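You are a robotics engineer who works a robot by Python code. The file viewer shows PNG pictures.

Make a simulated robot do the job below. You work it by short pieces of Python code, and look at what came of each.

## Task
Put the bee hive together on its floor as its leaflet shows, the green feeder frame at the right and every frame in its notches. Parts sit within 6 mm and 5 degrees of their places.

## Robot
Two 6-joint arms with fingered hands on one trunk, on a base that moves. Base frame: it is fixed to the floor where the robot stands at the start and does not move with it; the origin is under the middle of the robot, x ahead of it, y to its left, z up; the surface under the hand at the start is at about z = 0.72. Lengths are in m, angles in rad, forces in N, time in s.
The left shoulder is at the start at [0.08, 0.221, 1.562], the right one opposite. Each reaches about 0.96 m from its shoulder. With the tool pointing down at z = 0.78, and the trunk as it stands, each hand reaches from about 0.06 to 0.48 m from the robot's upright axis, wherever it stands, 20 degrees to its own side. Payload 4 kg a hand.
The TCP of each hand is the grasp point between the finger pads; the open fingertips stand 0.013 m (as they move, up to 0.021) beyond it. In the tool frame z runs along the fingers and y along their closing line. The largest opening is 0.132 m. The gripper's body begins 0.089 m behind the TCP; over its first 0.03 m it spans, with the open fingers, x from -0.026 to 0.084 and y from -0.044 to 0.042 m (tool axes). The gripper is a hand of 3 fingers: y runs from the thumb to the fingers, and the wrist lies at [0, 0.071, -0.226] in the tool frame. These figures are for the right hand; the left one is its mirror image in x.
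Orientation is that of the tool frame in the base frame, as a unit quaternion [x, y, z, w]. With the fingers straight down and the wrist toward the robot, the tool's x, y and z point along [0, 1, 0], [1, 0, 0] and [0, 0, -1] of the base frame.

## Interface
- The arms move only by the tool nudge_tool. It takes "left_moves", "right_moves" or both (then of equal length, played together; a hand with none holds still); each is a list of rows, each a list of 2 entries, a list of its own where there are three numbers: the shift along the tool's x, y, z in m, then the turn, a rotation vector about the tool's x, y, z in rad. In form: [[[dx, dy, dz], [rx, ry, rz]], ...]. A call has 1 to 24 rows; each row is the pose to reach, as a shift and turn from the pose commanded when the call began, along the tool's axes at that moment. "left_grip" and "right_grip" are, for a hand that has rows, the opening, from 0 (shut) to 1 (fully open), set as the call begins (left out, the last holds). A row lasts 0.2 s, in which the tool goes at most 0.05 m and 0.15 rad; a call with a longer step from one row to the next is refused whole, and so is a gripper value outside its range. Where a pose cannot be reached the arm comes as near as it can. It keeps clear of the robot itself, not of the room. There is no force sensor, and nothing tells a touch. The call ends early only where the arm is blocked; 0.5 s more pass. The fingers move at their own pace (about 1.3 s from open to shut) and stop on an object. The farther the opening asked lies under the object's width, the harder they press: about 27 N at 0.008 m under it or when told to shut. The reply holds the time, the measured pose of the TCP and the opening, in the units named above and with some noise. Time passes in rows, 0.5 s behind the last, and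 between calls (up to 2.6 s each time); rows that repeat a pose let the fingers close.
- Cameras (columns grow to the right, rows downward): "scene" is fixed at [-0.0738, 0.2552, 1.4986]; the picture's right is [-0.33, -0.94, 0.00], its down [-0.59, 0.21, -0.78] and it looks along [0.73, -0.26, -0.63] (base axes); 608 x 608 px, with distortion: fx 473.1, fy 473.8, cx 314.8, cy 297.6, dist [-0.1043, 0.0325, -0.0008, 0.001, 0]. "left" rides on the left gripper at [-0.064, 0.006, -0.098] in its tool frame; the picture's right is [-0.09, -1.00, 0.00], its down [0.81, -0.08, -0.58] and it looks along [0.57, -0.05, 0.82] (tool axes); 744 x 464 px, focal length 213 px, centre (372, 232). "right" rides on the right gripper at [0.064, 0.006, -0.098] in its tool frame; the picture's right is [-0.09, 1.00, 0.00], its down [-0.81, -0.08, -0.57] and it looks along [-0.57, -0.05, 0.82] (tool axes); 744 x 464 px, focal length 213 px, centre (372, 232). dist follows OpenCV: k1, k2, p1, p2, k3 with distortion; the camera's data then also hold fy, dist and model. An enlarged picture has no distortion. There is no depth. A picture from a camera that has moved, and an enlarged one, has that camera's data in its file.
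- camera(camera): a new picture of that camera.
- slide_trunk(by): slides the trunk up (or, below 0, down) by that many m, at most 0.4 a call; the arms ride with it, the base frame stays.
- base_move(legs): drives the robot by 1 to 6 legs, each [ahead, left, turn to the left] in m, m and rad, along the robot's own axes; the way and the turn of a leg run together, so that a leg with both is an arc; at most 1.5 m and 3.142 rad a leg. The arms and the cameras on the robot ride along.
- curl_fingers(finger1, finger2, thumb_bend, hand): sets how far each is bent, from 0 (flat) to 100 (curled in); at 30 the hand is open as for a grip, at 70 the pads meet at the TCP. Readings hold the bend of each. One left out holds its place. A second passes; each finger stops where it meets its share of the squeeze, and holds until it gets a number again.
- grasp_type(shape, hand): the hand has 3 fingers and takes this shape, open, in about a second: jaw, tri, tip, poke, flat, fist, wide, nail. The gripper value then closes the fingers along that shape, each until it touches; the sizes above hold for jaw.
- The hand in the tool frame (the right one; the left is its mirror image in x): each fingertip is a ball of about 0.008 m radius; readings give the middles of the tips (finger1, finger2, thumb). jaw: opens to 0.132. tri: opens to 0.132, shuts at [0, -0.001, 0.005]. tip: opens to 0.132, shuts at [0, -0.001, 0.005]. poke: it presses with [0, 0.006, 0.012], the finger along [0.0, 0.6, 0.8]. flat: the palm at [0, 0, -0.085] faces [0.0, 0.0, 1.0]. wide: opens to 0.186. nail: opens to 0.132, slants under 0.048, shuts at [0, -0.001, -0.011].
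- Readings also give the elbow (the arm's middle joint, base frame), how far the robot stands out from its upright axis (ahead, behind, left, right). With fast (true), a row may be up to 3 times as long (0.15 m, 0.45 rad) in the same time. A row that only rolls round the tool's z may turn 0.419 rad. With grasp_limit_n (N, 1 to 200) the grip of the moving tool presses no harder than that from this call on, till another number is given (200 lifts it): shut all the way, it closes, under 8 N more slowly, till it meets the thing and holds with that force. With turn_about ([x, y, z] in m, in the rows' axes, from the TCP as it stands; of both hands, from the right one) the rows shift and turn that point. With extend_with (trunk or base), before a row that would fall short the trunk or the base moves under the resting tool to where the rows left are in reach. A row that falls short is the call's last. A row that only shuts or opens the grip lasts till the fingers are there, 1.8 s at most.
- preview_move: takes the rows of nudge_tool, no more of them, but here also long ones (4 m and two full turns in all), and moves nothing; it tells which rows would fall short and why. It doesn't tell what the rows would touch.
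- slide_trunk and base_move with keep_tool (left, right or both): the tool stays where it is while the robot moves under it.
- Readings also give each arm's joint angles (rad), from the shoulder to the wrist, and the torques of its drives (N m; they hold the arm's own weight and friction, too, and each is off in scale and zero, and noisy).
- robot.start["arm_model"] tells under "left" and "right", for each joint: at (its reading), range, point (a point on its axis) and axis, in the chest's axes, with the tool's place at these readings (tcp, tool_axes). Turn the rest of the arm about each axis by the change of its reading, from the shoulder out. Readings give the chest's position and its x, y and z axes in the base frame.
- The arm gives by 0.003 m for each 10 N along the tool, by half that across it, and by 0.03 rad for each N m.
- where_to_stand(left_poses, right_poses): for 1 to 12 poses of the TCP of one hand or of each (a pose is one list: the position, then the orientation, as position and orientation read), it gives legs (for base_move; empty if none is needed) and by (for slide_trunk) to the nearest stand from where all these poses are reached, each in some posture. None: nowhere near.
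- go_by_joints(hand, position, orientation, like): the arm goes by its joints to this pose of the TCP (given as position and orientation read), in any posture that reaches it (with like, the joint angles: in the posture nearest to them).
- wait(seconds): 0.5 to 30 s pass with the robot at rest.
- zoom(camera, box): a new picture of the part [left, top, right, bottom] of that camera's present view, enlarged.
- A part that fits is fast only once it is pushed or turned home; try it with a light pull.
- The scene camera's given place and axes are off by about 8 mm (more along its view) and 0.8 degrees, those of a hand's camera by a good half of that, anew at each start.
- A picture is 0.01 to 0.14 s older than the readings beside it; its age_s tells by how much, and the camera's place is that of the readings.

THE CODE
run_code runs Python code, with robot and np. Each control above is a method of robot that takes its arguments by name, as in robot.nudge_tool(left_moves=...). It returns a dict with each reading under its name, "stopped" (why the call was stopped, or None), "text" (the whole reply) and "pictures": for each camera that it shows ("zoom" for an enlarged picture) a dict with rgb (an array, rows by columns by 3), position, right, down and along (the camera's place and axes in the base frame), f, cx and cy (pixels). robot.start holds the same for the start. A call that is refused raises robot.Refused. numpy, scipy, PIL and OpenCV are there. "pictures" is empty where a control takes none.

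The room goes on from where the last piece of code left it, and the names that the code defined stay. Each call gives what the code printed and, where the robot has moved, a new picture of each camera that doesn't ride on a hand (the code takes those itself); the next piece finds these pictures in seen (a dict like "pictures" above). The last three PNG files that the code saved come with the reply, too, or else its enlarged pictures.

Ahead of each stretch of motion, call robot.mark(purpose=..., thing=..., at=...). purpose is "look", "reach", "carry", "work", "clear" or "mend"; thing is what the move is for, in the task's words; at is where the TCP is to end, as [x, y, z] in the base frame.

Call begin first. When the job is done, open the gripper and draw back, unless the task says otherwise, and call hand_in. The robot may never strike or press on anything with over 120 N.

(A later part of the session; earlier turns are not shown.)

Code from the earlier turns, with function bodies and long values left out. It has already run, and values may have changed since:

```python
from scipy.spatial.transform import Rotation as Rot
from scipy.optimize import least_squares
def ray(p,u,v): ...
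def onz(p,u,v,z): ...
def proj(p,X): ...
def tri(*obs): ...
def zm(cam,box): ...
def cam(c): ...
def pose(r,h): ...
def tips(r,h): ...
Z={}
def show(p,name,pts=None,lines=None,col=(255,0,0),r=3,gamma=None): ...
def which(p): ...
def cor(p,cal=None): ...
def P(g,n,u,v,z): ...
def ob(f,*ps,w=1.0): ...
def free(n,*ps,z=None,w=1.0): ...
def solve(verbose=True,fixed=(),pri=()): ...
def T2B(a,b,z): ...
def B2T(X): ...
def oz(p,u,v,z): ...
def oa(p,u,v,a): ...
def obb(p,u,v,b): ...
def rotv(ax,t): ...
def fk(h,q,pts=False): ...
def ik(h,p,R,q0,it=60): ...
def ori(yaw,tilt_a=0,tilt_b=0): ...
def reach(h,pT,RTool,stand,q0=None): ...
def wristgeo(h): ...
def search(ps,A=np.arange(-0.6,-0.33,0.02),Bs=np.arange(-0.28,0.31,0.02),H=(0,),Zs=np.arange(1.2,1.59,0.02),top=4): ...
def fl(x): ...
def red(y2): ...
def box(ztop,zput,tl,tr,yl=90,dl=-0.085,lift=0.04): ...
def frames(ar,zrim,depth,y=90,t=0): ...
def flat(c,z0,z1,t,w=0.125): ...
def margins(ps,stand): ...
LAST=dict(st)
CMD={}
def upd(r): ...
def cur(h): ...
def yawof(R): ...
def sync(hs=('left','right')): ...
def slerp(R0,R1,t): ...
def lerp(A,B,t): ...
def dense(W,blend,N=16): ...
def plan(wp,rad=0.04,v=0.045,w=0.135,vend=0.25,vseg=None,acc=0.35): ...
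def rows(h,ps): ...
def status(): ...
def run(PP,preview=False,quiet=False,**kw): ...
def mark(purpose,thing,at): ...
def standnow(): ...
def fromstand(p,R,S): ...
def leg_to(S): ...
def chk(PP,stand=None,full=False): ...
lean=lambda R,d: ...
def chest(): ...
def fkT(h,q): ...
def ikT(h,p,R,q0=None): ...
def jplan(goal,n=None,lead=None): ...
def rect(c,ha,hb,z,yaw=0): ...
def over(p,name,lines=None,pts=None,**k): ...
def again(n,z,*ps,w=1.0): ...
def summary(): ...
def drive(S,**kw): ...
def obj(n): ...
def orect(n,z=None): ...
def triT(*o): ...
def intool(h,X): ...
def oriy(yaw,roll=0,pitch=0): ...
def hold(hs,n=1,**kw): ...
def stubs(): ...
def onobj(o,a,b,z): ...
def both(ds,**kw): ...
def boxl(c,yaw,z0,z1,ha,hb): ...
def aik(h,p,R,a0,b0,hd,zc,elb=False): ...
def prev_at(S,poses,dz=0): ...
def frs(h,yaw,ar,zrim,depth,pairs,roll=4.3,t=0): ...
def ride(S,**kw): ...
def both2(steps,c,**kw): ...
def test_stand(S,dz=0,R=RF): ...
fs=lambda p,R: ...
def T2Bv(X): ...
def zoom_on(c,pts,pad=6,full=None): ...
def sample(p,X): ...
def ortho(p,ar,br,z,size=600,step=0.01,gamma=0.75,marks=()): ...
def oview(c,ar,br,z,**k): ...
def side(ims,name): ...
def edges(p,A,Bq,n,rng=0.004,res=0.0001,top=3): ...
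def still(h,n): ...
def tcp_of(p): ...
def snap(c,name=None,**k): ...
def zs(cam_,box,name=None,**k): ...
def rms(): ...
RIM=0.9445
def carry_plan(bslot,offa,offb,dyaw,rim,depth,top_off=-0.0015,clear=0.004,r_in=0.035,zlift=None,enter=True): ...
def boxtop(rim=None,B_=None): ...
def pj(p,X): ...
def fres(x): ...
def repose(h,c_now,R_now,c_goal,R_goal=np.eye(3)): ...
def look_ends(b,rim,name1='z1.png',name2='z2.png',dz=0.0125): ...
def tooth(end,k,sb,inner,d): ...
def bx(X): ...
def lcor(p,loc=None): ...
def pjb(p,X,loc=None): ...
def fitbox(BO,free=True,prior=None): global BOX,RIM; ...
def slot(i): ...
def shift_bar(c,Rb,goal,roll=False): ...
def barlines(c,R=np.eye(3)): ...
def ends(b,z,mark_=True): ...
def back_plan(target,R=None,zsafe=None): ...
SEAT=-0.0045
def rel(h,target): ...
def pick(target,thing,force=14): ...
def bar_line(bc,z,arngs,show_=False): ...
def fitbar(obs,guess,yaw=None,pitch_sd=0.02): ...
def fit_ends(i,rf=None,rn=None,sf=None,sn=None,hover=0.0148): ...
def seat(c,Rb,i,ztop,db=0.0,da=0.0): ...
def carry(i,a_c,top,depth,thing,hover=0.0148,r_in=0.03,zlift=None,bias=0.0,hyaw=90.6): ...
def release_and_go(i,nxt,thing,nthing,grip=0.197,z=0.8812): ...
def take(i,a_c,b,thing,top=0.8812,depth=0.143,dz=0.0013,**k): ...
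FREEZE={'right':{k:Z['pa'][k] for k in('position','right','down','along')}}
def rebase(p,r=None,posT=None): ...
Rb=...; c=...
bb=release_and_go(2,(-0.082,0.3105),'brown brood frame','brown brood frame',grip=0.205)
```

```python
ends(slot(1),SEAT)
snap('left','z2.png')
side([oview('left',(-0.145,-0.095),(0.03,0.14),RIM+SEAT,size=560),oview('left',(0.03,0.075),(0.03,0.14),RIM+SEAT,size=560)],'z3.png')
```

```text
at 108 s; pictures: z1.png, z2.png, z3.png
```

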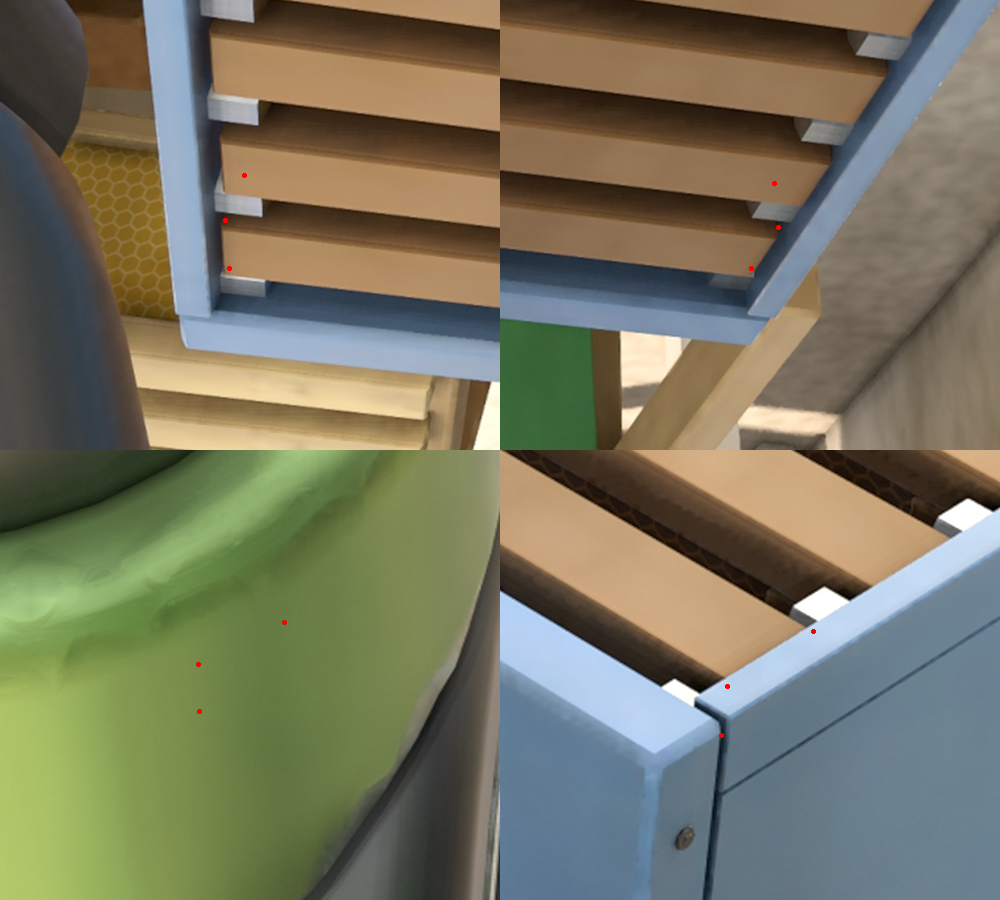

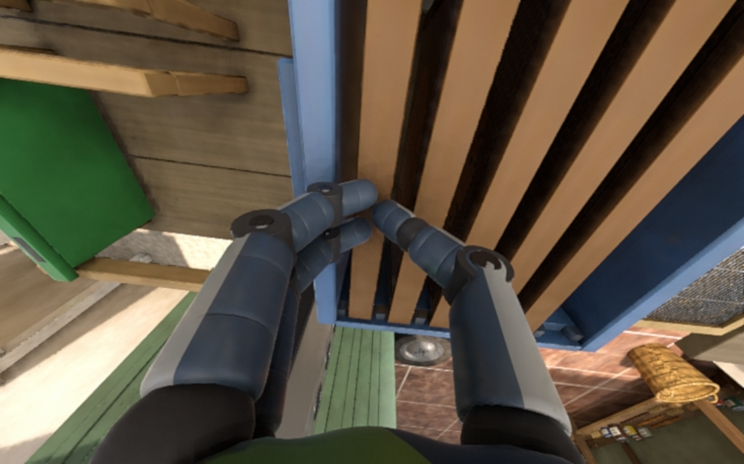

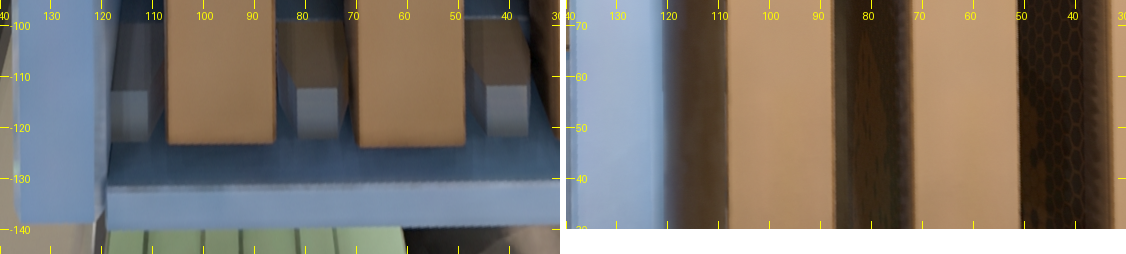

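```python
def go_next(nxt,nthing,grip,z=0.8812):
    PP=back_plan((nxt[0],nxt[1]+0.001,z+0.018))
    txt=robot.preview_move(left_moves=rows('left',PP['left'][:24]))['text']
    if 'every row' not in txt: print(txt); return None
    mark('reach',nthing,(nxt[0],nxt[1],z+0.001))
    run(PP,left_grip=grip)
    o,yaw=bar_line(nxt[1],z,[(nxt[0]-0.12,nxt[0]-0.08),(nxt[0]+0.03,nxt[0]+0.065)])
    b=o[0][1]+(nxt[0]-o[0][0])*np.tan(yaw)-0.0015
    side([oview('left',(nxt[0]+0.01,nxt[0]+0.08),(nxt[1]-0.05,nxt[1]+0.04),z,size=450),oview('left',(nxt[0]-0.15,nxt[0]-0.08),(nxt[1]-0.05,nxt[1]+0.04),z,size=450)],'z2.png')
    print('bar b (tip frame)',round(b,4),'tips',B2T(tips(LAST,'left')).round(4).tolist()); return b
bb=go_next((-0.0805,0.508),'green feeder frame',0.225)
```

```text
13 rows
left [-0.0789  0.5054  0.9012] yaw 90.0 w 0.0303 err [ 0.0016 -0.0036  0.002 ] [ 0.005 -0.005  0.006] q [ 0.243 -0.398  1.871  0.614 -1.634  1.309]
right [ 0.019  -0.2719  1.0499] yaw -160.1 w 0.131 err [ 0.004   0.0027 -0.0001] [0.006 0.003 0.005] q [ 0.965  0.183  1.717  0.675 -1.667  1.981]
base [-0.3798  0.287 ] 0.06 chest z 1.5633 t 111.2
bar line [[-0.1805, 0.5077, 0.022, 0.4207], [-0.033, 0.5086, 0.022, 0.5041]] yaw 0.35
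bar b (tip frame) 0.5068 tips [[-0.0665, 0.528, 0.8974], [-0.0908, 0.5284, 0.898], [-0.0791, 0.4811, 0.8961]]
at 111 s; pictures: scene, z2.png
```

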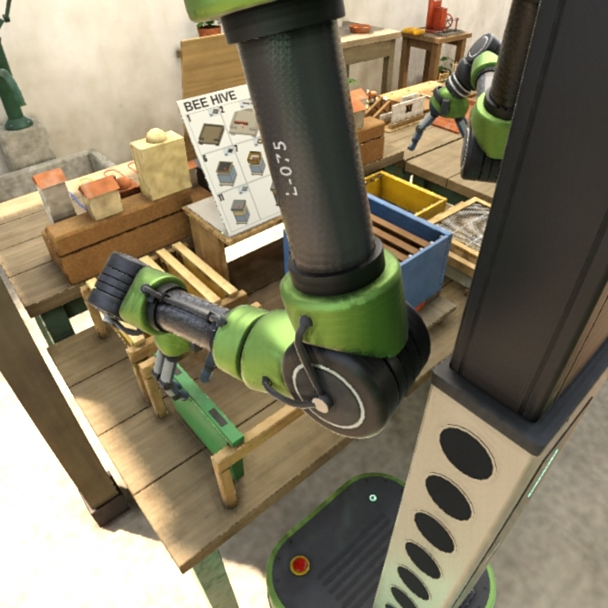

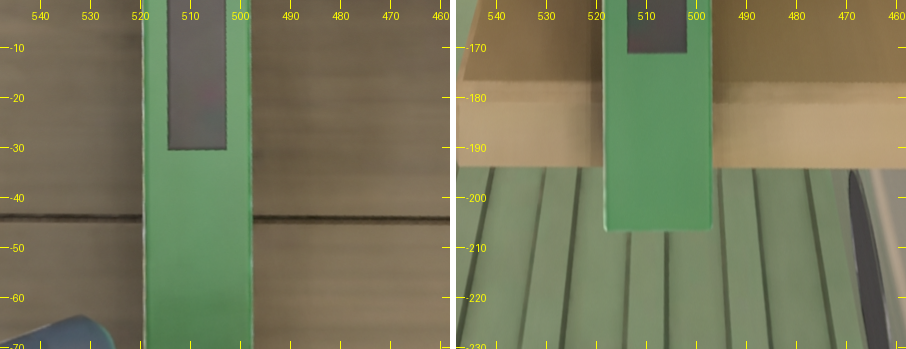

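```python
t=pick((-0.0808,bb,0.8812+0.0002),'green feeder frame',force=16)
zs('left',[290,140,490,265],'z2.png',gamma=0.8); zs('scene',[135,340,215,420],'z3.png');
```

```text
before [-0.0813  0.5093  0.8817] [[-0.0687, 0.5317, 0.8779], [-0.093, 0.5323, 0.8785], [-0.0817, 0.4849, 0.8766]]
after [-0.0824  0.508   0.8798] [[-0.0695, 0.5238, 0.876], [-0.0941, 0.525, 0.8755], [-0.0823, 0.4903, 0.8754]] 0.0194
at 114 s; pictures: scene, z2.png, z3.png
```

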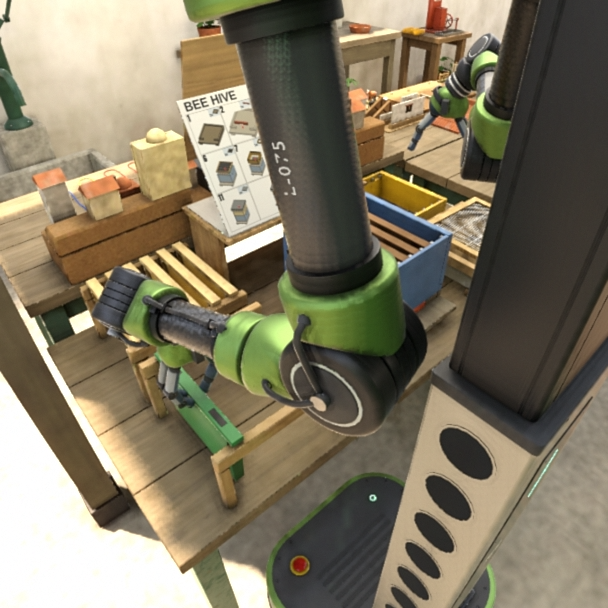

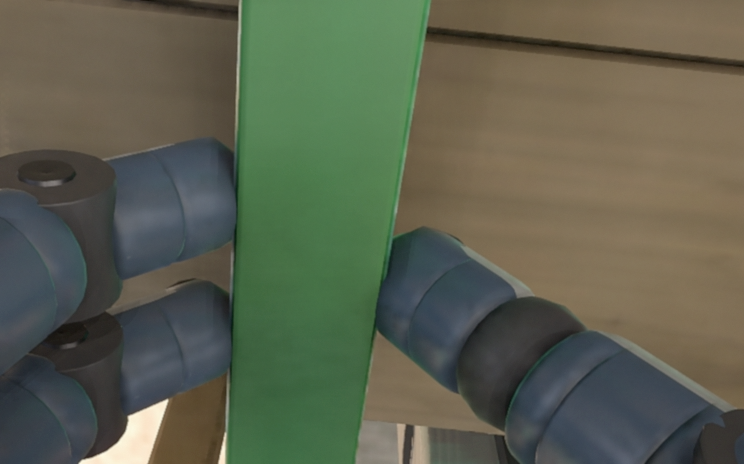

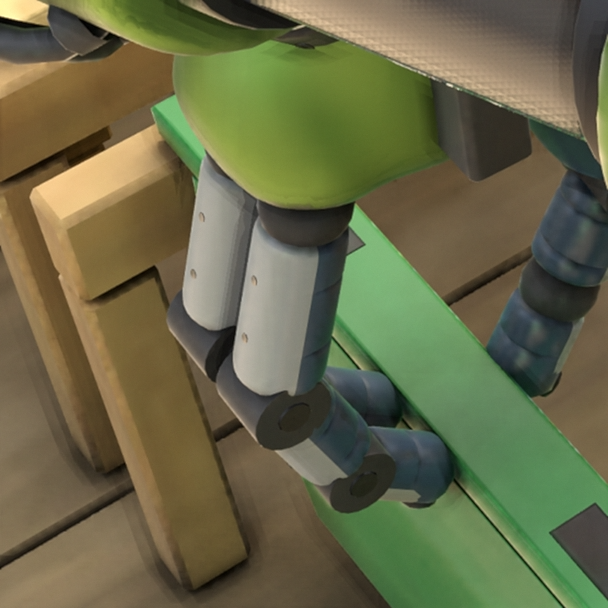

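```python
carry(6,-0.0808,0.8812,0.143,'green feeder frame',hover=0.017,hyaw=90.2,bias=0.001,r_in=0.025);
print(B2T(tips(LAST,'left')))
```

```text
24 rows
left [ 0.0008 -0.0906  0.959 ] yaw 90.8 w 0.0192 err [ 0.0006 -0.0017 -0.0011] [ 0.004 -0.001 -0.004] q [-1.068  0.881  0.309  0.466 -0.667  2.358]
right [ 0.019  -0.272   1.0499] yaw -160.1 w 0.131 err [ 0.004   0.0026 -0.0001] [0.006 0.003 0.005] q [ 0.965  0.178  1.728  0.675 -1.669  1.983]
base [-0.3798  0.287 ] 0.06 chest z 1.5621 t 119.1
[[ 0.0133 -0.0744  0.9551]
 [-0.0113 -0.0739  0.9547]
 [ 0.0013 -0.1083  0.9546]]
at 119 s; pictures: scene, z1.png
```

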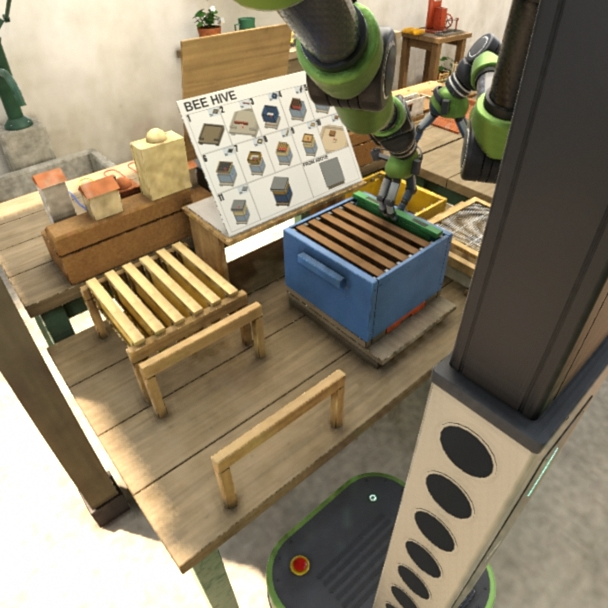

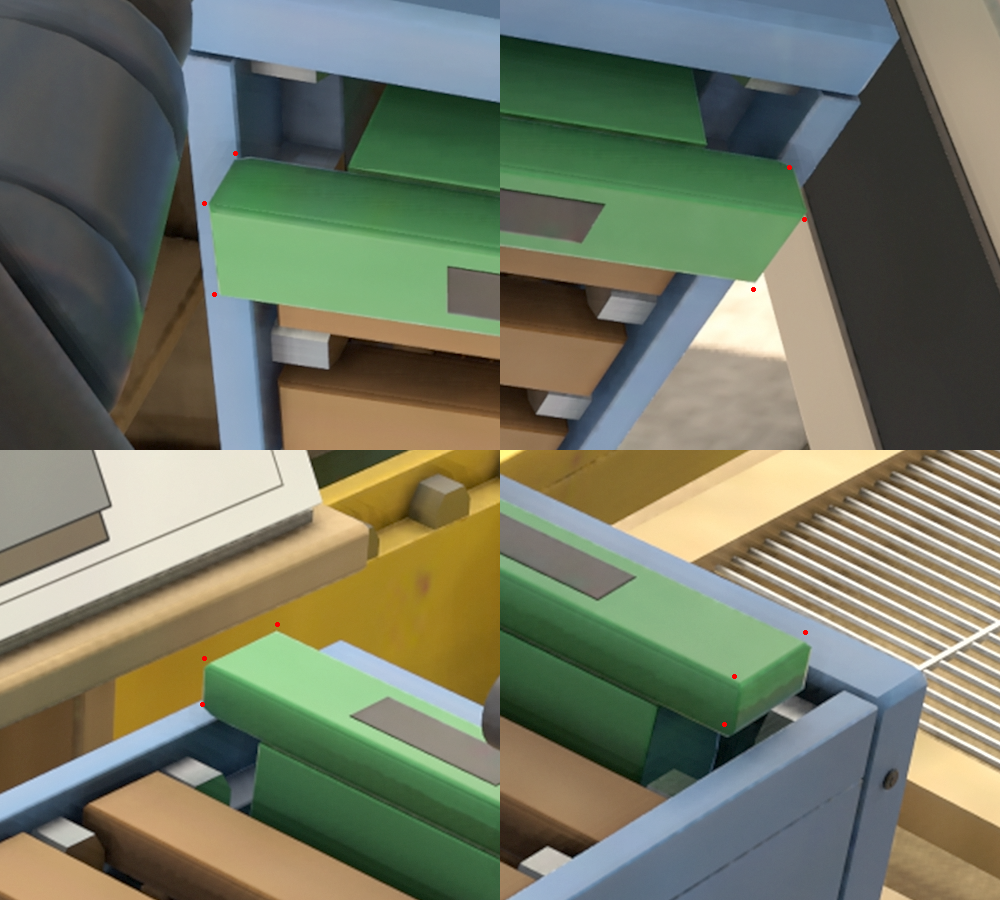

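```python
c,Rb=fit_ends(6,rf=[(238,158),(211,205),(218,295)],rn=[(787,161),(804,216),(757,282)],sf=[(203,707),(204,666),(277,631)],sn=[(733,738),(738,686),(811,646)],hover=0.016)
print(slot(6))
p=zoom_on('right',[bx((a_,-0.11+b_,z_)) for a_ in(-0.02,0.02) for b_ in (-0.02,0.02) for z_ in (-0.005,0.03)]); show(p,'z2.png',gamma=0.7)
```

```text
bar line [[-0.09, -0.0915, 0.0219, 0.4662], [0.0475, -0.0892, 0.0217, 0.7056]] yaw 0.96
bar centre (mm) [ -0.8 -92.9  15.9] rpy deg [-0.27 -0.29  0.25] rms px 2.6
 far end [124.5 -92.4  16.5]  near end [-126.1  -93.5   15.3]
-0.09437780711237323
at 119 s; pictures: z3.png, z2.png
```

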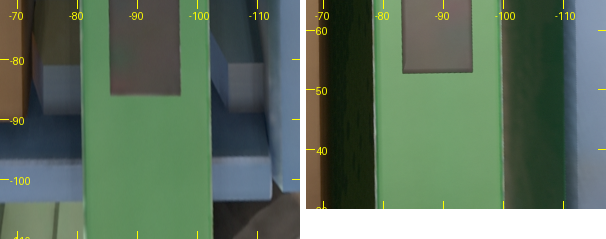

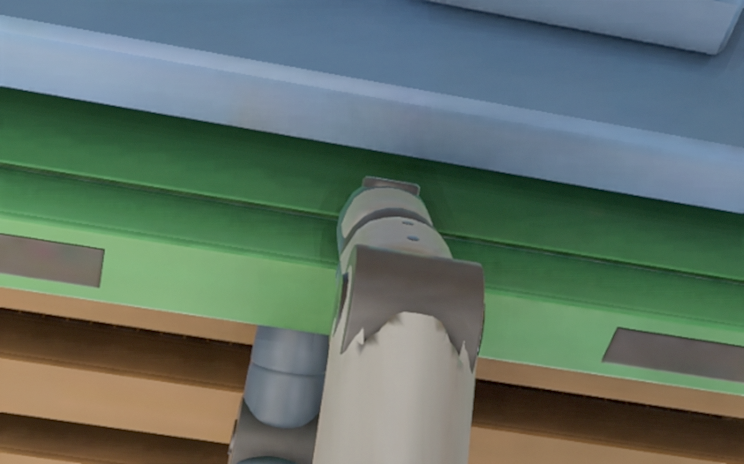

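```python
seat(c,Rb,6,0.0105,db=0.0009)
print(B2T(tips(LAST,'left')),LAST['left_bend'])
p=zoom_on('right',[bx((a_,-0.11+b_,z_)) for a_ in(-0.02,0.02) for b_ in (-0.02,0.02) for z_ in (-0.005,0.03)]); show(p,'z2.png',gamma=0.7)
```

```text
3 rows
left [ 0.0027 -0.0898  0.9576] yaw 90.8 w 0.0194 err [ 0.0017 -0.0003  0.0029] [ 0.006 -0.006  0.   ] q [-1.068  0.939  0.185  0.508 -0.607  2.304]
right [ 0.0192 -0.2721  1.0497] yaw -160.1 w 0.131 err [ 0.0042  0.0025 -0.0003] [0.006 0.003 0.005] q [ 0.965  0.178  1.728  0.675 -1.669  1.983]
base [-0.3798  0.287 ] 0.06 chest z 1.5625 t 119.9
[[ 0.0147 -0.074   0.9537]
 [-0.01   -0.0751  0.9552]
 [ 0.0031 -0.1075  0.9532]] [66.0, 66.0, 63.0]
at 120 s; pictures: scene, z1.png, z2.png
```

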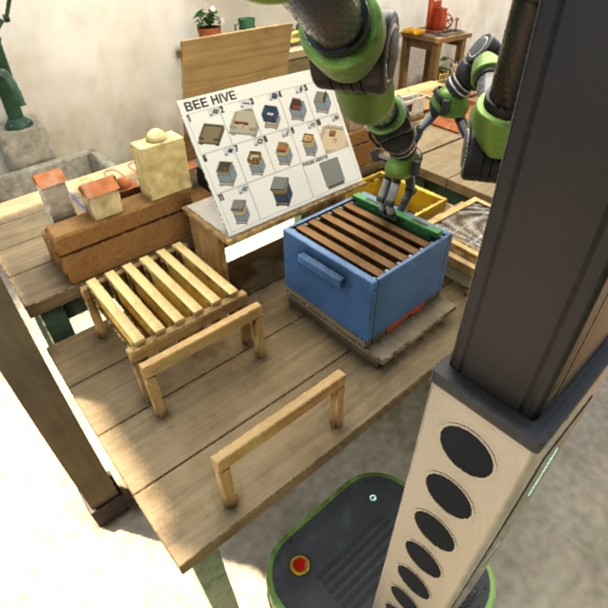

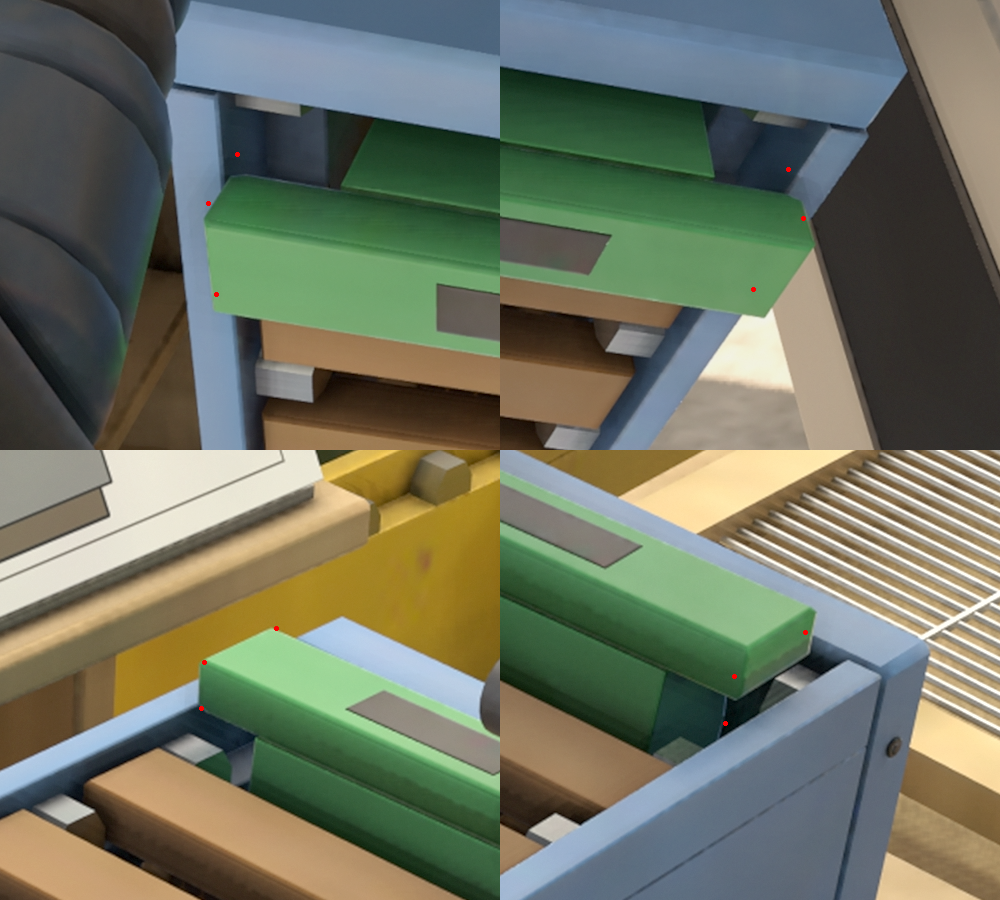

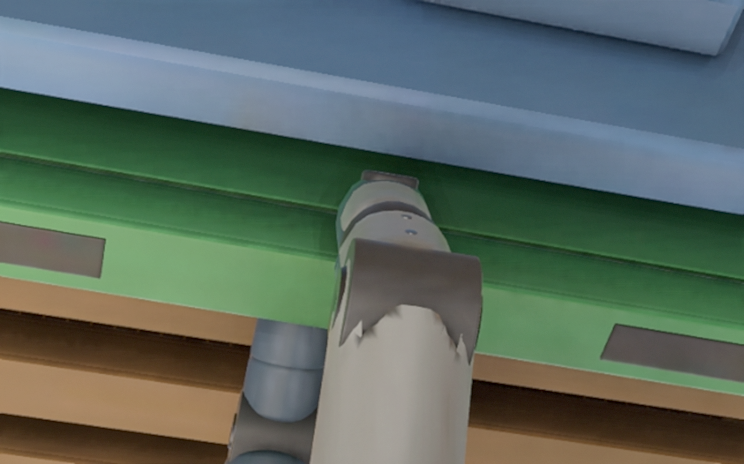

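```python
c,Rb=fit_ends(6,rf=[(234,175),(205,219),(213,310)],rn=[(801,200),(813,244),(765,317)],sf=[(199,706),(200,663),(273,629)],sn=[(742,699),(748,646),(817,608)],hover=0.015)
print(LAST['left_joint torques'],cur('left')[1],CMD['left'][1])
zs('left',[250,0,600,219],'z2.png',gamma=0.6); zs('right',[240,245,460,382],'z1.png',gamma=0.6);
```

```text
bar line [[-0.09, -0.0916, 0.0222, 0.3583], [0.0475, -0.0885, 0.0215, 0.5744]] yaw 1.31
bar centre (mm) [ -0.4 -92.9  14.3] rpy deg [0.19 1.   0.68] rms px 2.5
 far end [124.8 -91.4  12.1]  near end [-125.7  -94.4   16.4]
[-0.18, 26.17, -0.4, 8.97, 0.38, 0.36, -0.13] [[-0.9999 -0.0141  0.0005]
 [-0.014   0.9977  0.0671]
 [-0.0015  0.067  -0.9977]] [[-0.9999 -0.0135 -0.0059]
 [-0.0138  0.998   0.061 ]
 [ 0.0051  0.0611 -0.9981]]
at 120 s; pictures: z3.png, z2.png, z1.png
```

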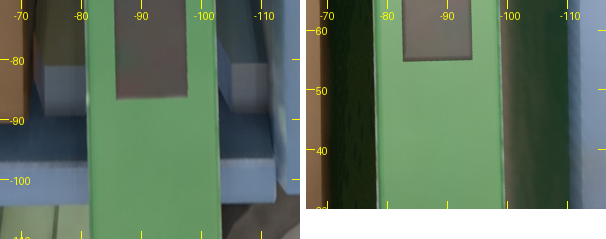

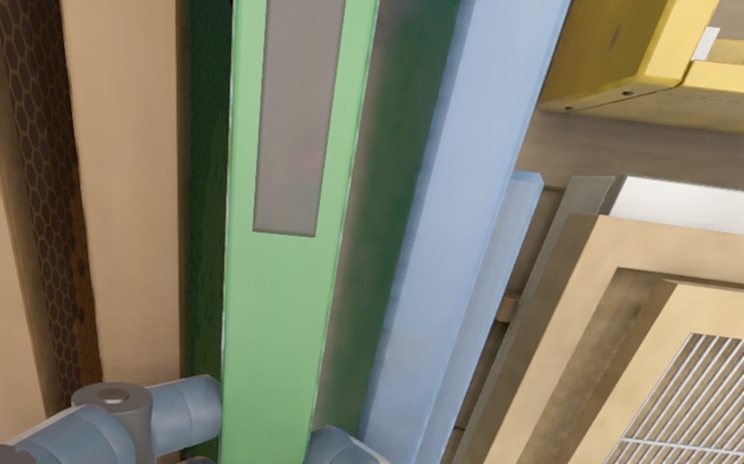

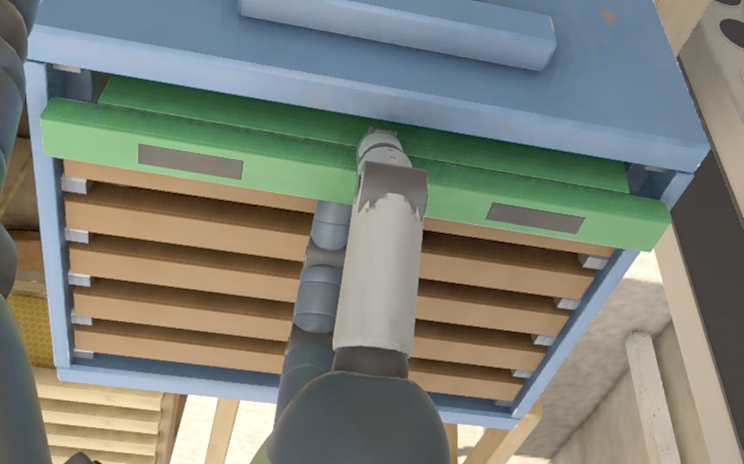

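```python
p,R=CMD['left']
run(plan({'left':[(p+[0.0003,-0.0003,0],Rot.from_rotvec([0,-0.010,-0.011]).as_matrix()@R)]},v=0.006),quiet=True)
def trunk(by,**kw):
    z0=LAST['chest position'][2]; r=upd(robot.slide_trunk(by=by,**kw))
    if r['stopped']: print('STOPPED',r['text'])
    keep={'both':('left','right'),'left':('left',),'right':('right',),None:()}[kw.get('keep_tool')]
    for h in CMD:
        if h not in keep: CMD[h]=(CMD[h][0]+[0,0,by],CMD[h][1])
    status(); return r
zr0=cur('right')[0]
trunk(-0.004)
FREEZE['right']=dict(FREEZE['right'],position=FREEZE['right']['position']+[0,0,cur('right')[0][2]-zr0[2]])
ends(slot(6)+0.0009,0.0105);
```

```text
left [ 0.0015 -0.0902  0.9545] yaw 90.4 w 0.0194 err [ 0.0003 -0.0004  0.0038] [ 0.006 -0.008  0.003] q [-1.072  0.894  0.281  0.466 -0.649  2.34 ]
right [ 0.0191 -0.2717  1.0451] yaw -160.1 w 0.131 err [ 0.0041  0.0029 -0.0009] [0.006 0.003 0.005] q [ 0.965  0.18   1.728  0.675 -1.67   1.983]
base [-0.3798  0.287 ] 0.06 chest z 1.5587 t 121.7
at 122 s; pictures: scene, z1.png
```

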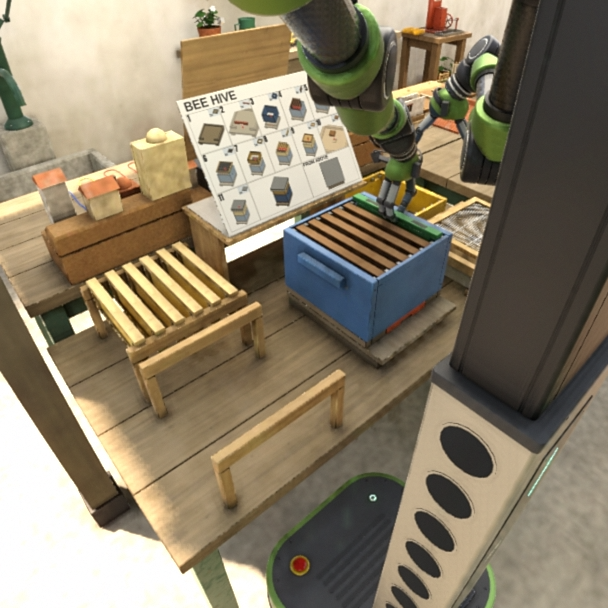

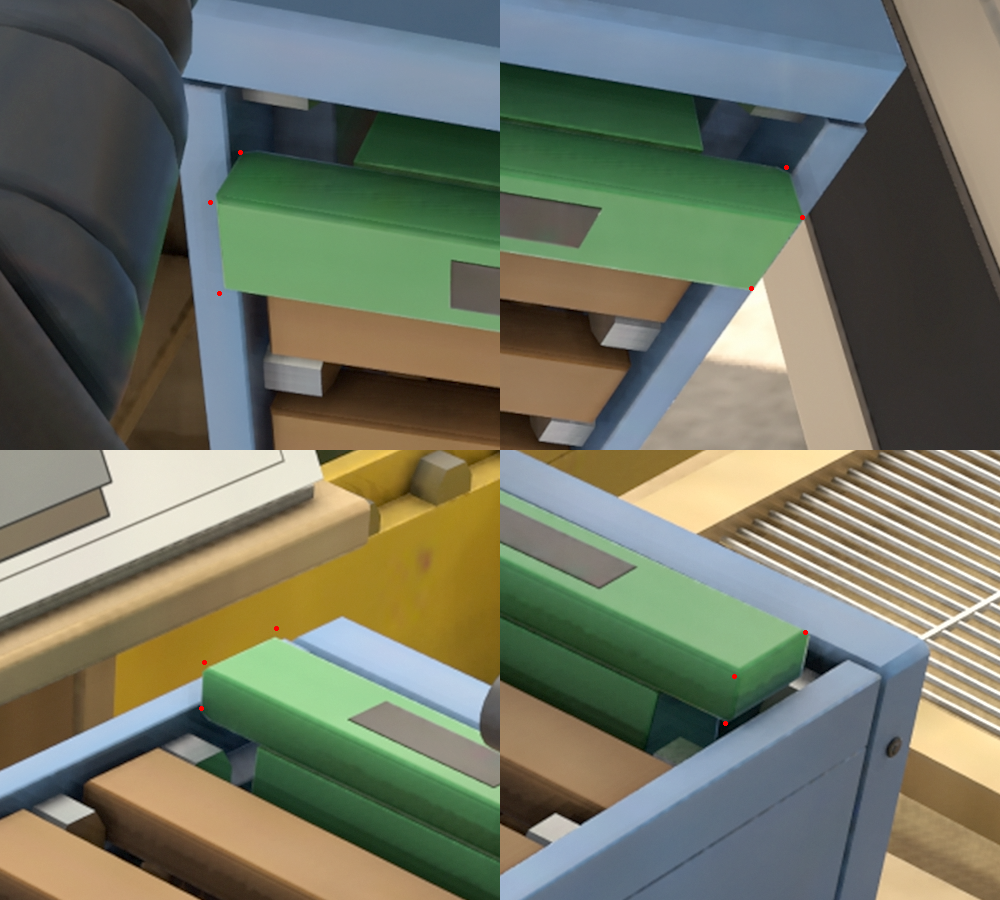

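```python
mark('clear','green feeder frame',CMD['left'][0]+[0,0,0.04])
upd(robot.curl_fingers(finger1=60,finger2=60,hand='left')); status(); print(LAST['left_bend'])
ends(slot(6),SEAT); zs('scene',[275,185,465,375],'z2.png'); snap('left','z3.png');
```

```text
left [ 0.0016 -0.0901  0.9545] yaw 90.5 w 0.0284 err [ 0.0003 -0.0003  0.0038] [ 0.008 -0.007  0.005] q [-1.072  0.89   0.288  0.464 -0.653  2.342]
right [ 0.0188 -0.2715  1.0449] yaw -160.1 w 0.131 err [ 0.0038  0.0031 -0.0011] [0.006 0.003 0.005] q [ 0.965  0.18   1.728  0.675 -1.67   1.983]
base [-0.3798  0.287 ] 0.06 chest z 1.5587 t 122.8
[60.0, 60.0, 64.0]
at 123 s; pictures: scene, z1.png, z2.png, z3.png
```

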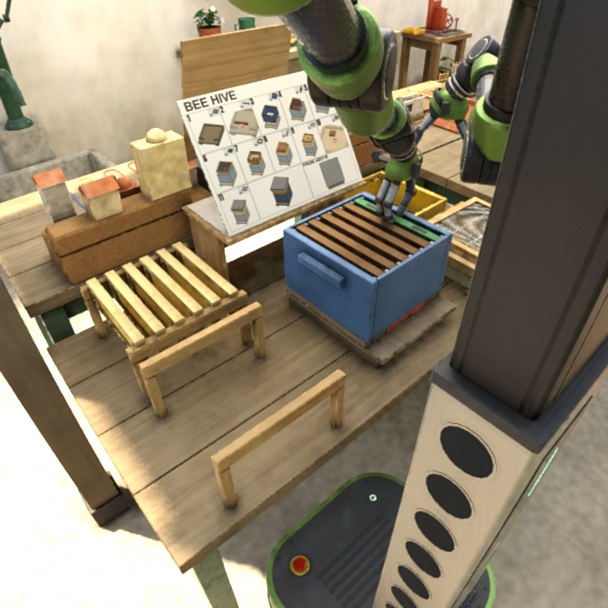

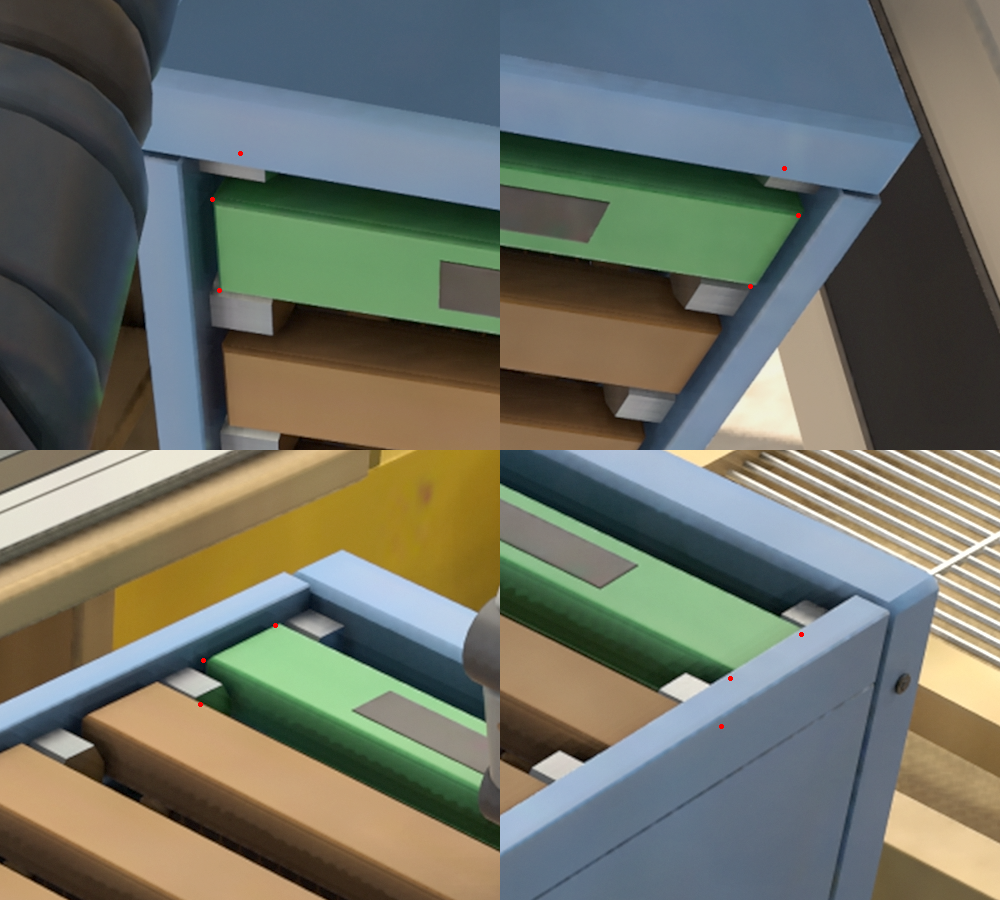

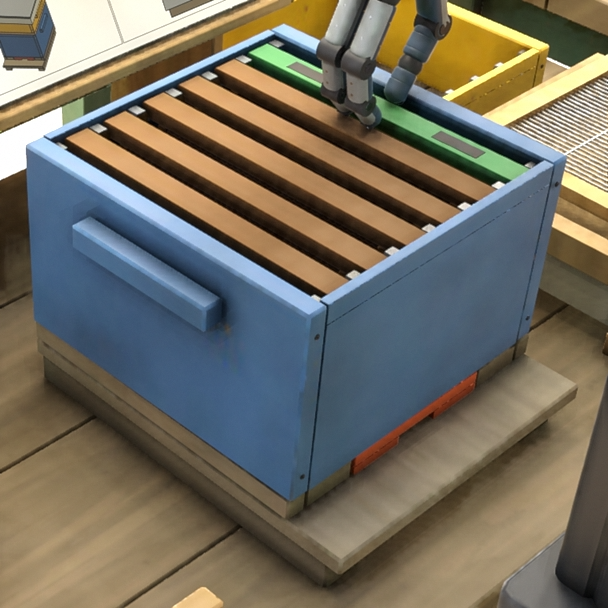

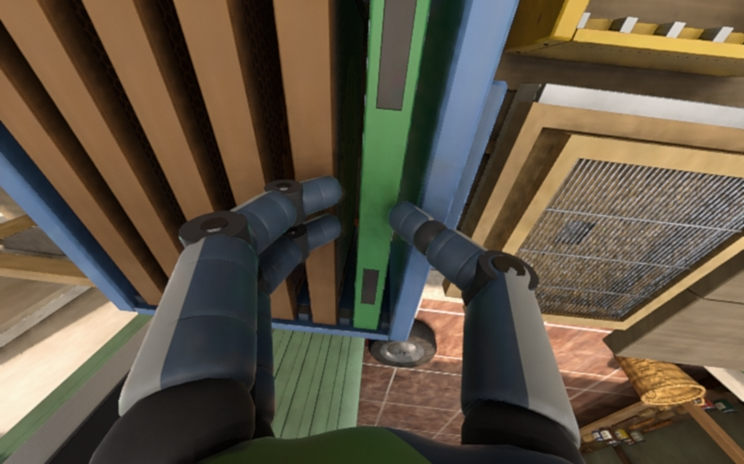

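```python
del FREEZE['right']
Z['x1']=zs('right',[330,0,650,200],'z1.png'); Z['x2']=zs('left',[470,90,744,330],'z2.png'); Z['x3']=zs('right',[340,100,470,181],'z3.png')
```

```text
at 123 s; pictures: z1.png, z2.png, z3.png
```

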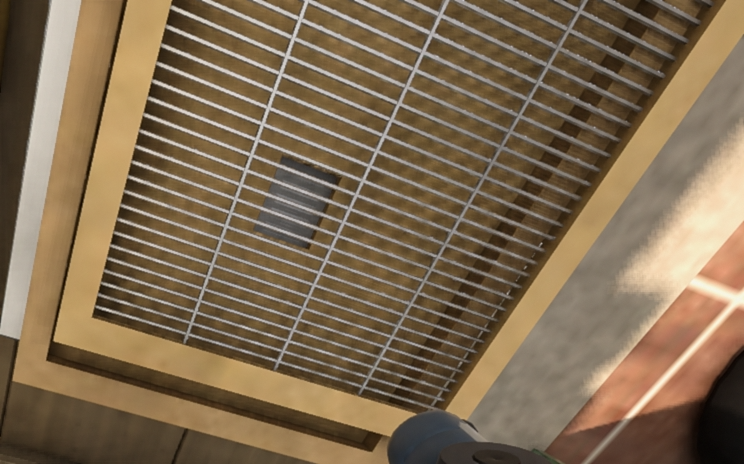

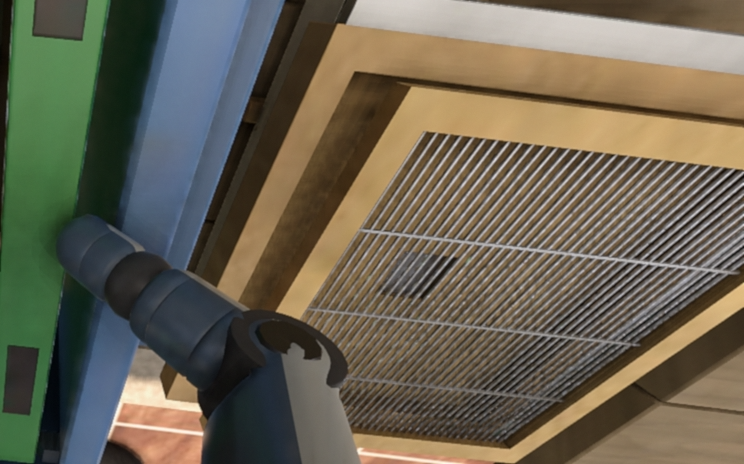

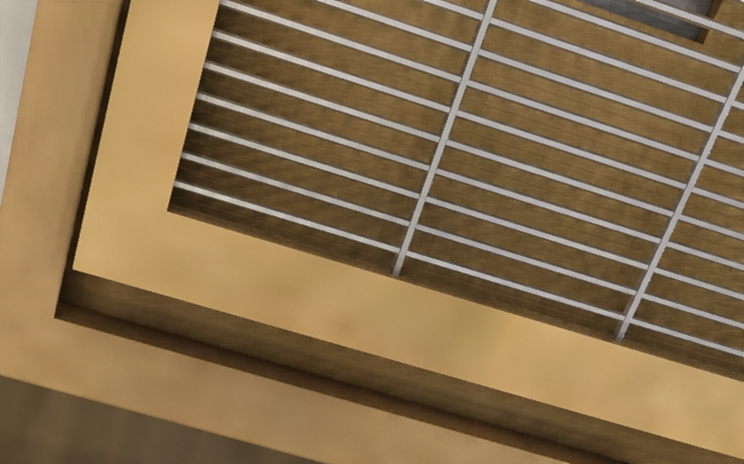

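```python
EO=[('s2',(1,1,0),(178,221)),('r3',(1,1,0),(394,372)),('s2',(1,1,1),(235,224)),('r3',(1,1,1),(316,441)),('s1',(-1,1,0),(249,377)),('r2',(-1,1,0),(139,369)),('s1',(-1,1,1),(234,340)),('r2',(-1,1,1),(206,386)),
('s1',(-1,-1,0),(559,157)),('s1',(-1,-1,1),(503,153)),('Rb',(1,1,0),(455,66)),('Rb',(1,1,1),(491,81)),('Rc',(-1,-1,0),(544,303)),('Rc',(-1,-1,1),(510,292)),('s3',(1,-1,0),(177,73)),('s3',(1,-1,1),(184,93)),
('x3',(1,1,0),(72,269)),('x3',(1,1,1),(167,210)),('x2',(1,1,0),(411,87)),('x2',(1,1,1),(423,131)),('x2',(-1,-1,1),(509,448)),('R2',(-1,-1,0),(416,450)),('R2',(-1,1,0),(292,451))]
def fitplate(obs,x0,sq=None):
    def res(x):
        R=Rot.from_rotvec(x[3:6]).as_matrix()
        return np.concatenate([(pj(p,x[:3]+R@[sa*(x[6]-i*x[8]),sb*(x[7]-i*x[8]),0])[0]-uv)*700/max(700,Z[p]['f']/np.linalg.norm(B2T(Z[p]['position'])-x[:3])/3) for p,(sa,sb,i),uv in obs])
    s=least_squares(res,x0,x_scale=0.001,loss='soft_l1'); print(s.x,np.degrees(s.x[3:6]),np.sqrt((s.fun**2).mean())); return s.x
EX=fitplate(EO,[-0.096,-0.389,0.833,0,0,-0.02,0.135,0.134,0.018])
def sq_ori(h,yaw=0,roll=-11,t=0):
    return rotv([0,0,1],np.radians(yaw))@rotv([0,1,0],-np.radians(t))@oriy(90 if h=='left' else -90,roll)
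def flat2(c,z0,z1,t,w=0.10,roll=-11):
    ps=[]
    for cc,z in [(c,z0),((c[0],c[1]),z1+0.02),((c[0]/2,-0.2),z1+0.03),((0,0),z1+0.03),((0,0),z1)]:
        ps+=[('left',(cc[0],cc[1]+w,z),sq_ori('left',0,roll,t)),('right',(cc[0],cc[1]-w,z),sq_ori('right',0,roll,t))]
    return ps
for t in (0,6): print(t,fl(search(flat2((-0.096,-0.389),0.838,0.963,t),A=np.arange(-0.66,-0.33,0.01),Bs=np.arange(-0.3,0.1,0.01),Zs=np.array([1.559]),top=3)))
```

```text
[-0.0964 -0.3917  0.8318  0.0213 -0.0179 -0.0099  0.1348  0.1346  0.0181] [ 1.2195 -1.0277 -0.5685] 2.0115303499040755
0 [(0.09, -0.59, -0.25, 0.0, 1.56), (0.09, -0.6, -0.24, 0.0, 1.56), (0.09, -0.6, -0.25, 0.0, 1.56)]
6 [(0.14, -0.61, -0.24, 0.0, 1.56), (0.13, -0.6, -0.24, 0.0, 1.56), (0.13, -0.6, -0.25, 0.0, 1.56)]
at 123 s; pictures: none, as the robot has not moved
```

```python
S4=(-0.59,-0.24,0.0)
def along(poses,S,zc=None):
    s=standnow(); t=np.linspace(0,1,12); zc=zc or LAST['chest position'][2]
    for h,(p,R) in poses.items():
        m,ez,pit=aik(h,p,R,s[0]+t*(S[0]-s[0]),s[1]+t*(S[1]-s[1]),s[2]+t*(S[2]-s[2]),zc+0*t); print(h,m.round(2))
HL=(np.array([-0.04,-0.12,1.0]),sq_ori('left',0,-11,4)); HR=(np.array([-0.04,-0.33,0.97]),sq_ori('right',-35,-5,4))
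along({'left':HL,'right':HR},S4)
p,R=CMD['left']; pr,Rr=CMD['right']
PP=plan({'left':[(p+[0,0.002,0.035],R),HL],'right':[lerp(CMD['right'],HR,0.3),HR]},rad=0.02,v=0.035)
chk(PP); r=run(PP,preview=True)
for f in (0.33,0.66,1.0):
    S=standnow()+f*(np.array(S4)-standnow()); print(prev_at(S,{'left':[HL],'right':[HR]}))
```

```text
left [0.22 0.36 0.49 0.49 0.5  0.51 0.52 0.54 0.57 0.49 0.41 0.33]
right [0.03 0.06 0.1  0.16 0.24 0.33 0.42 0.44 0.45 0.49 0.53 0.58]
left min margin -0.02 at row 1 of 7; max pitch 0.85; min elbow z 1.26
right min margin 0.03 at row 7 of 7; max pitch 1.94; min elbow z 1.20
7 rows; every row is in reach
left fingertips at the last pose, as now bent (base frame): [[0.737, -0.258, 0.995], [0.714, -0.267, 0.994], [0.74, -0.301, 1.004]]
right fingertips at the last pose, as now bent (base frame): [[0.815, -0.548, 0.959], [0.792, -0.543, 0.957], [0.834, -0.4, 0.972]]
every row is in reach
every row is in reach
every row is in reach
at 123 s; pictures: scene
```

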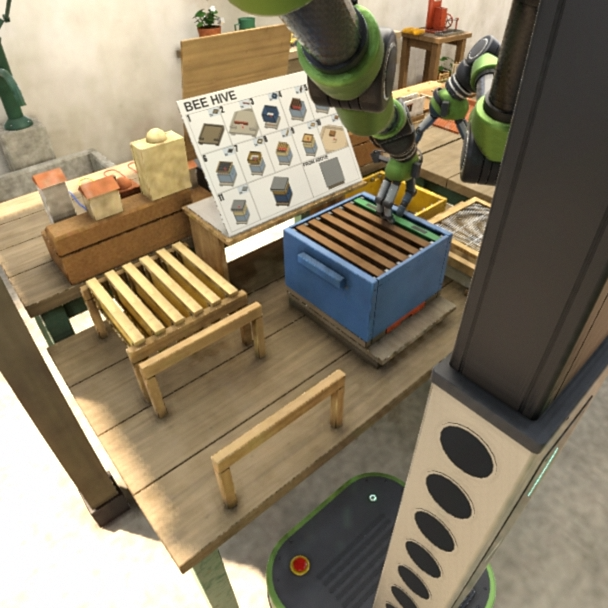

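```python
print('door foot',oz('R1',400,362,0),oz('R1',340,378,0),oz('R1',452,347,0),'tyre',oz('m1',410,300,0),oz('R6',640,180,0))
back=max(oz('R1',400,362,0)[0],oz('R1',452,347,0)[0],oz('m1',410,300,0)[0],oz('R6',640,180,0)[0])
if back<-1.0:
    mark('reach','queen excluder',(-0.096,-0.29,0.84))
    r=run(PP,right_grip=0.45)
    if not r['stopped']:
        r=upd(robot.base_move(legs=[leg_to(S4)],keep_tool='both')); print(r['stopped']); status()
```

```text
door foot [-1.1314  0.2001  0.    ] [-1.0716  0.6027  0.    ] [-1.1736 -0.1354  0.    ] tyre [-1.4721 -0.4627  0.    ] [-1.5482 -0.2971  0.    ]
7 rows
left [-0.0398 -0.1199  1.0027] yaw 89.2 w 0.0293 err [0.0002 0.0001 0.0027] [ 0.005 -0.006  0.001] q [-1.131  0.545  1.005  0.44  -0.745  2.464]
right [-0.0345 -0.3266  0.9694] yaw -124.3 w 0.0574 err [ 0.0055  0.0034 -0.0006] [0.005 0.003 0.006] q [ 1.162  0.328  1.279  0.737 -1.939  1.145]
base [-0.3798  0.287 ] 0.06 chest z 1.5578 t 125.1
None
left [-0.0404 -0.1147  1.0031] yaw 89.6 w 0.0293 err [-0.0004  0.0053  0.0031] [ 0.004 -0.003  0.007] q [ 0.026  0.19   1.536  0.89  -1.642  1.614]
right [-0.0336 -0.3229  0.9704] yaw -124.0 w 0.0581 err [0.0064 0.0071 0.0004] [0.004 0.003 0.012] q [-0.162  0.087  1.602  0.56  -1.115  2.211]
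base [-0.5872 -0.2393] 0.46 chest z 1.5587 t 136.9
at 137 s; pictures: scene
```

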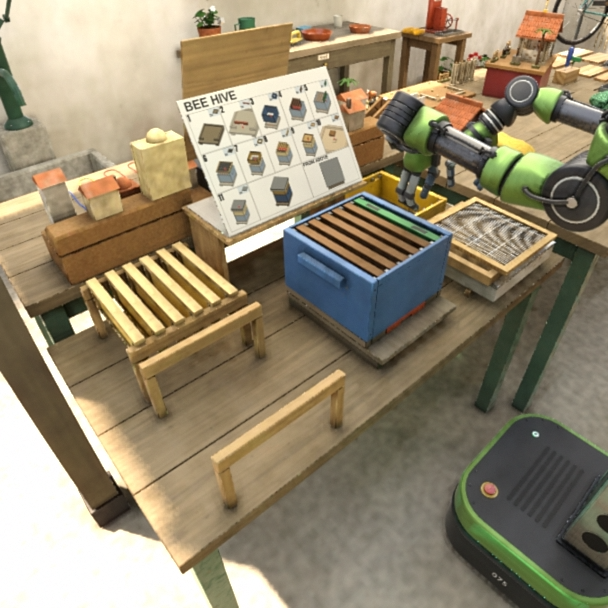

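```python
sync()
TIP=np.array([0,0.038,0.0053])
def tip_pose(tip,R,tt=TIP): return np.array(tip)-R@tt,R
REx=Rot.from_rotvec(EX[3:6]).as_matrix()
RLs=sq_ori('left',-0.57,-11,3); RRs=sq_ori('right',-0.57,-11,3)
eL=EX[:3]+REx@[0,EX[7]+0.008,-0.0058]; eR=EX[:3]+REx@[0,-EX[7]-0.008,-0.0058]
print(eL,eR)
hL=tip_pose(eL+[0,0.005,0.022],RLs); hR=tip_pose(eR+[0,-0.005,0.022],RRs)
PP=plan({'left':[(hL[0]+[0.005,0.0,0.12],RLs),hL],'right':[(hR[0]+[0.005,0,0.09],slerp(CMD['right'][1],RRs,0.9)),hR]},rad=0.06,vseg=[0.045,0.035])
chk(PP); r=run(PP,preview=True)
if 'every row' in r['text']:
    run(PP,left_grip=0.455)
    def exl(x,z=0): 
        R=Rot.from_rotvec(x[3:6]).as_matrix(); pts=[T2Bv(x[:3]+R@[sa*x[6],sb*x[7],z]) for sa,sb in [(-1,-1),(-1,1),(1,1),(1,-1)]]; return [(pts[i],pts[(i+1)%4]) for i in range(4)]
    over(snap('left'),'z1.png',exl(EX)); over(snap('right'),'z2.png',exl(EX))
    print(B2T(tips(LAST,'left')),B2T(tips(LAST,'right')))
```

```text
[-0.0949 -0.2491  0.829 ] [-0.0976 -0.5342  0.8229]
left min margin 0.32 at row 9 of 9; max pitch 1.61; min elbow z 1.19
right min margin 0.25 at row 6 of 9; max pitch 1.72; min elbow z 1.19
9 rows; every row is in reach
left fingertips at the last pose, as now bent (base frame): [[0.746, -0.428, 0.855], [0.724, -0.437, 0.853], [0.75, -0.472, 0.864]]
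right fingertips at the last pose, as now bent (base frame): [[0.851, -0.688, 0.845], [0.828, -0.698, 0.845], [0.812, -0.625, 0.861]]
9 rows
left [-0.0967 -0.2816  0.864 ] yaw 88.8 w 0.0593 err [-0.0008 -0.0012  0.0006] [ 0.001 -0.005  0.   ] q [-0.367  0.188  1.124  0.932 -1.103  1.534]
right [-0.0987 -0.5027  0.8572] yaw -90.0 w 0.0581 err [-0.0007  0.0002 -0.0001] [0.004 0.    0.   ] q [ 0.384  0.183  1.11   0.834 -1.635  1.087]
base [-0.5872 -0.2392] 0.46 chest z 1.557 t 139.3
[[-0.0839 -0.2454  0.8526]
 [-0.1075 -0.2449  0.8515]
 [-0.098  -0.3206  0.868 ]] [[-0.0866 -0.5378  0.8449]
 [-0.1098 -0.5383  0.8451]
 [-0.0987 -0.4652  0.86  ]]
at 139 s; pictures: scene, z1.png, z2.png
```

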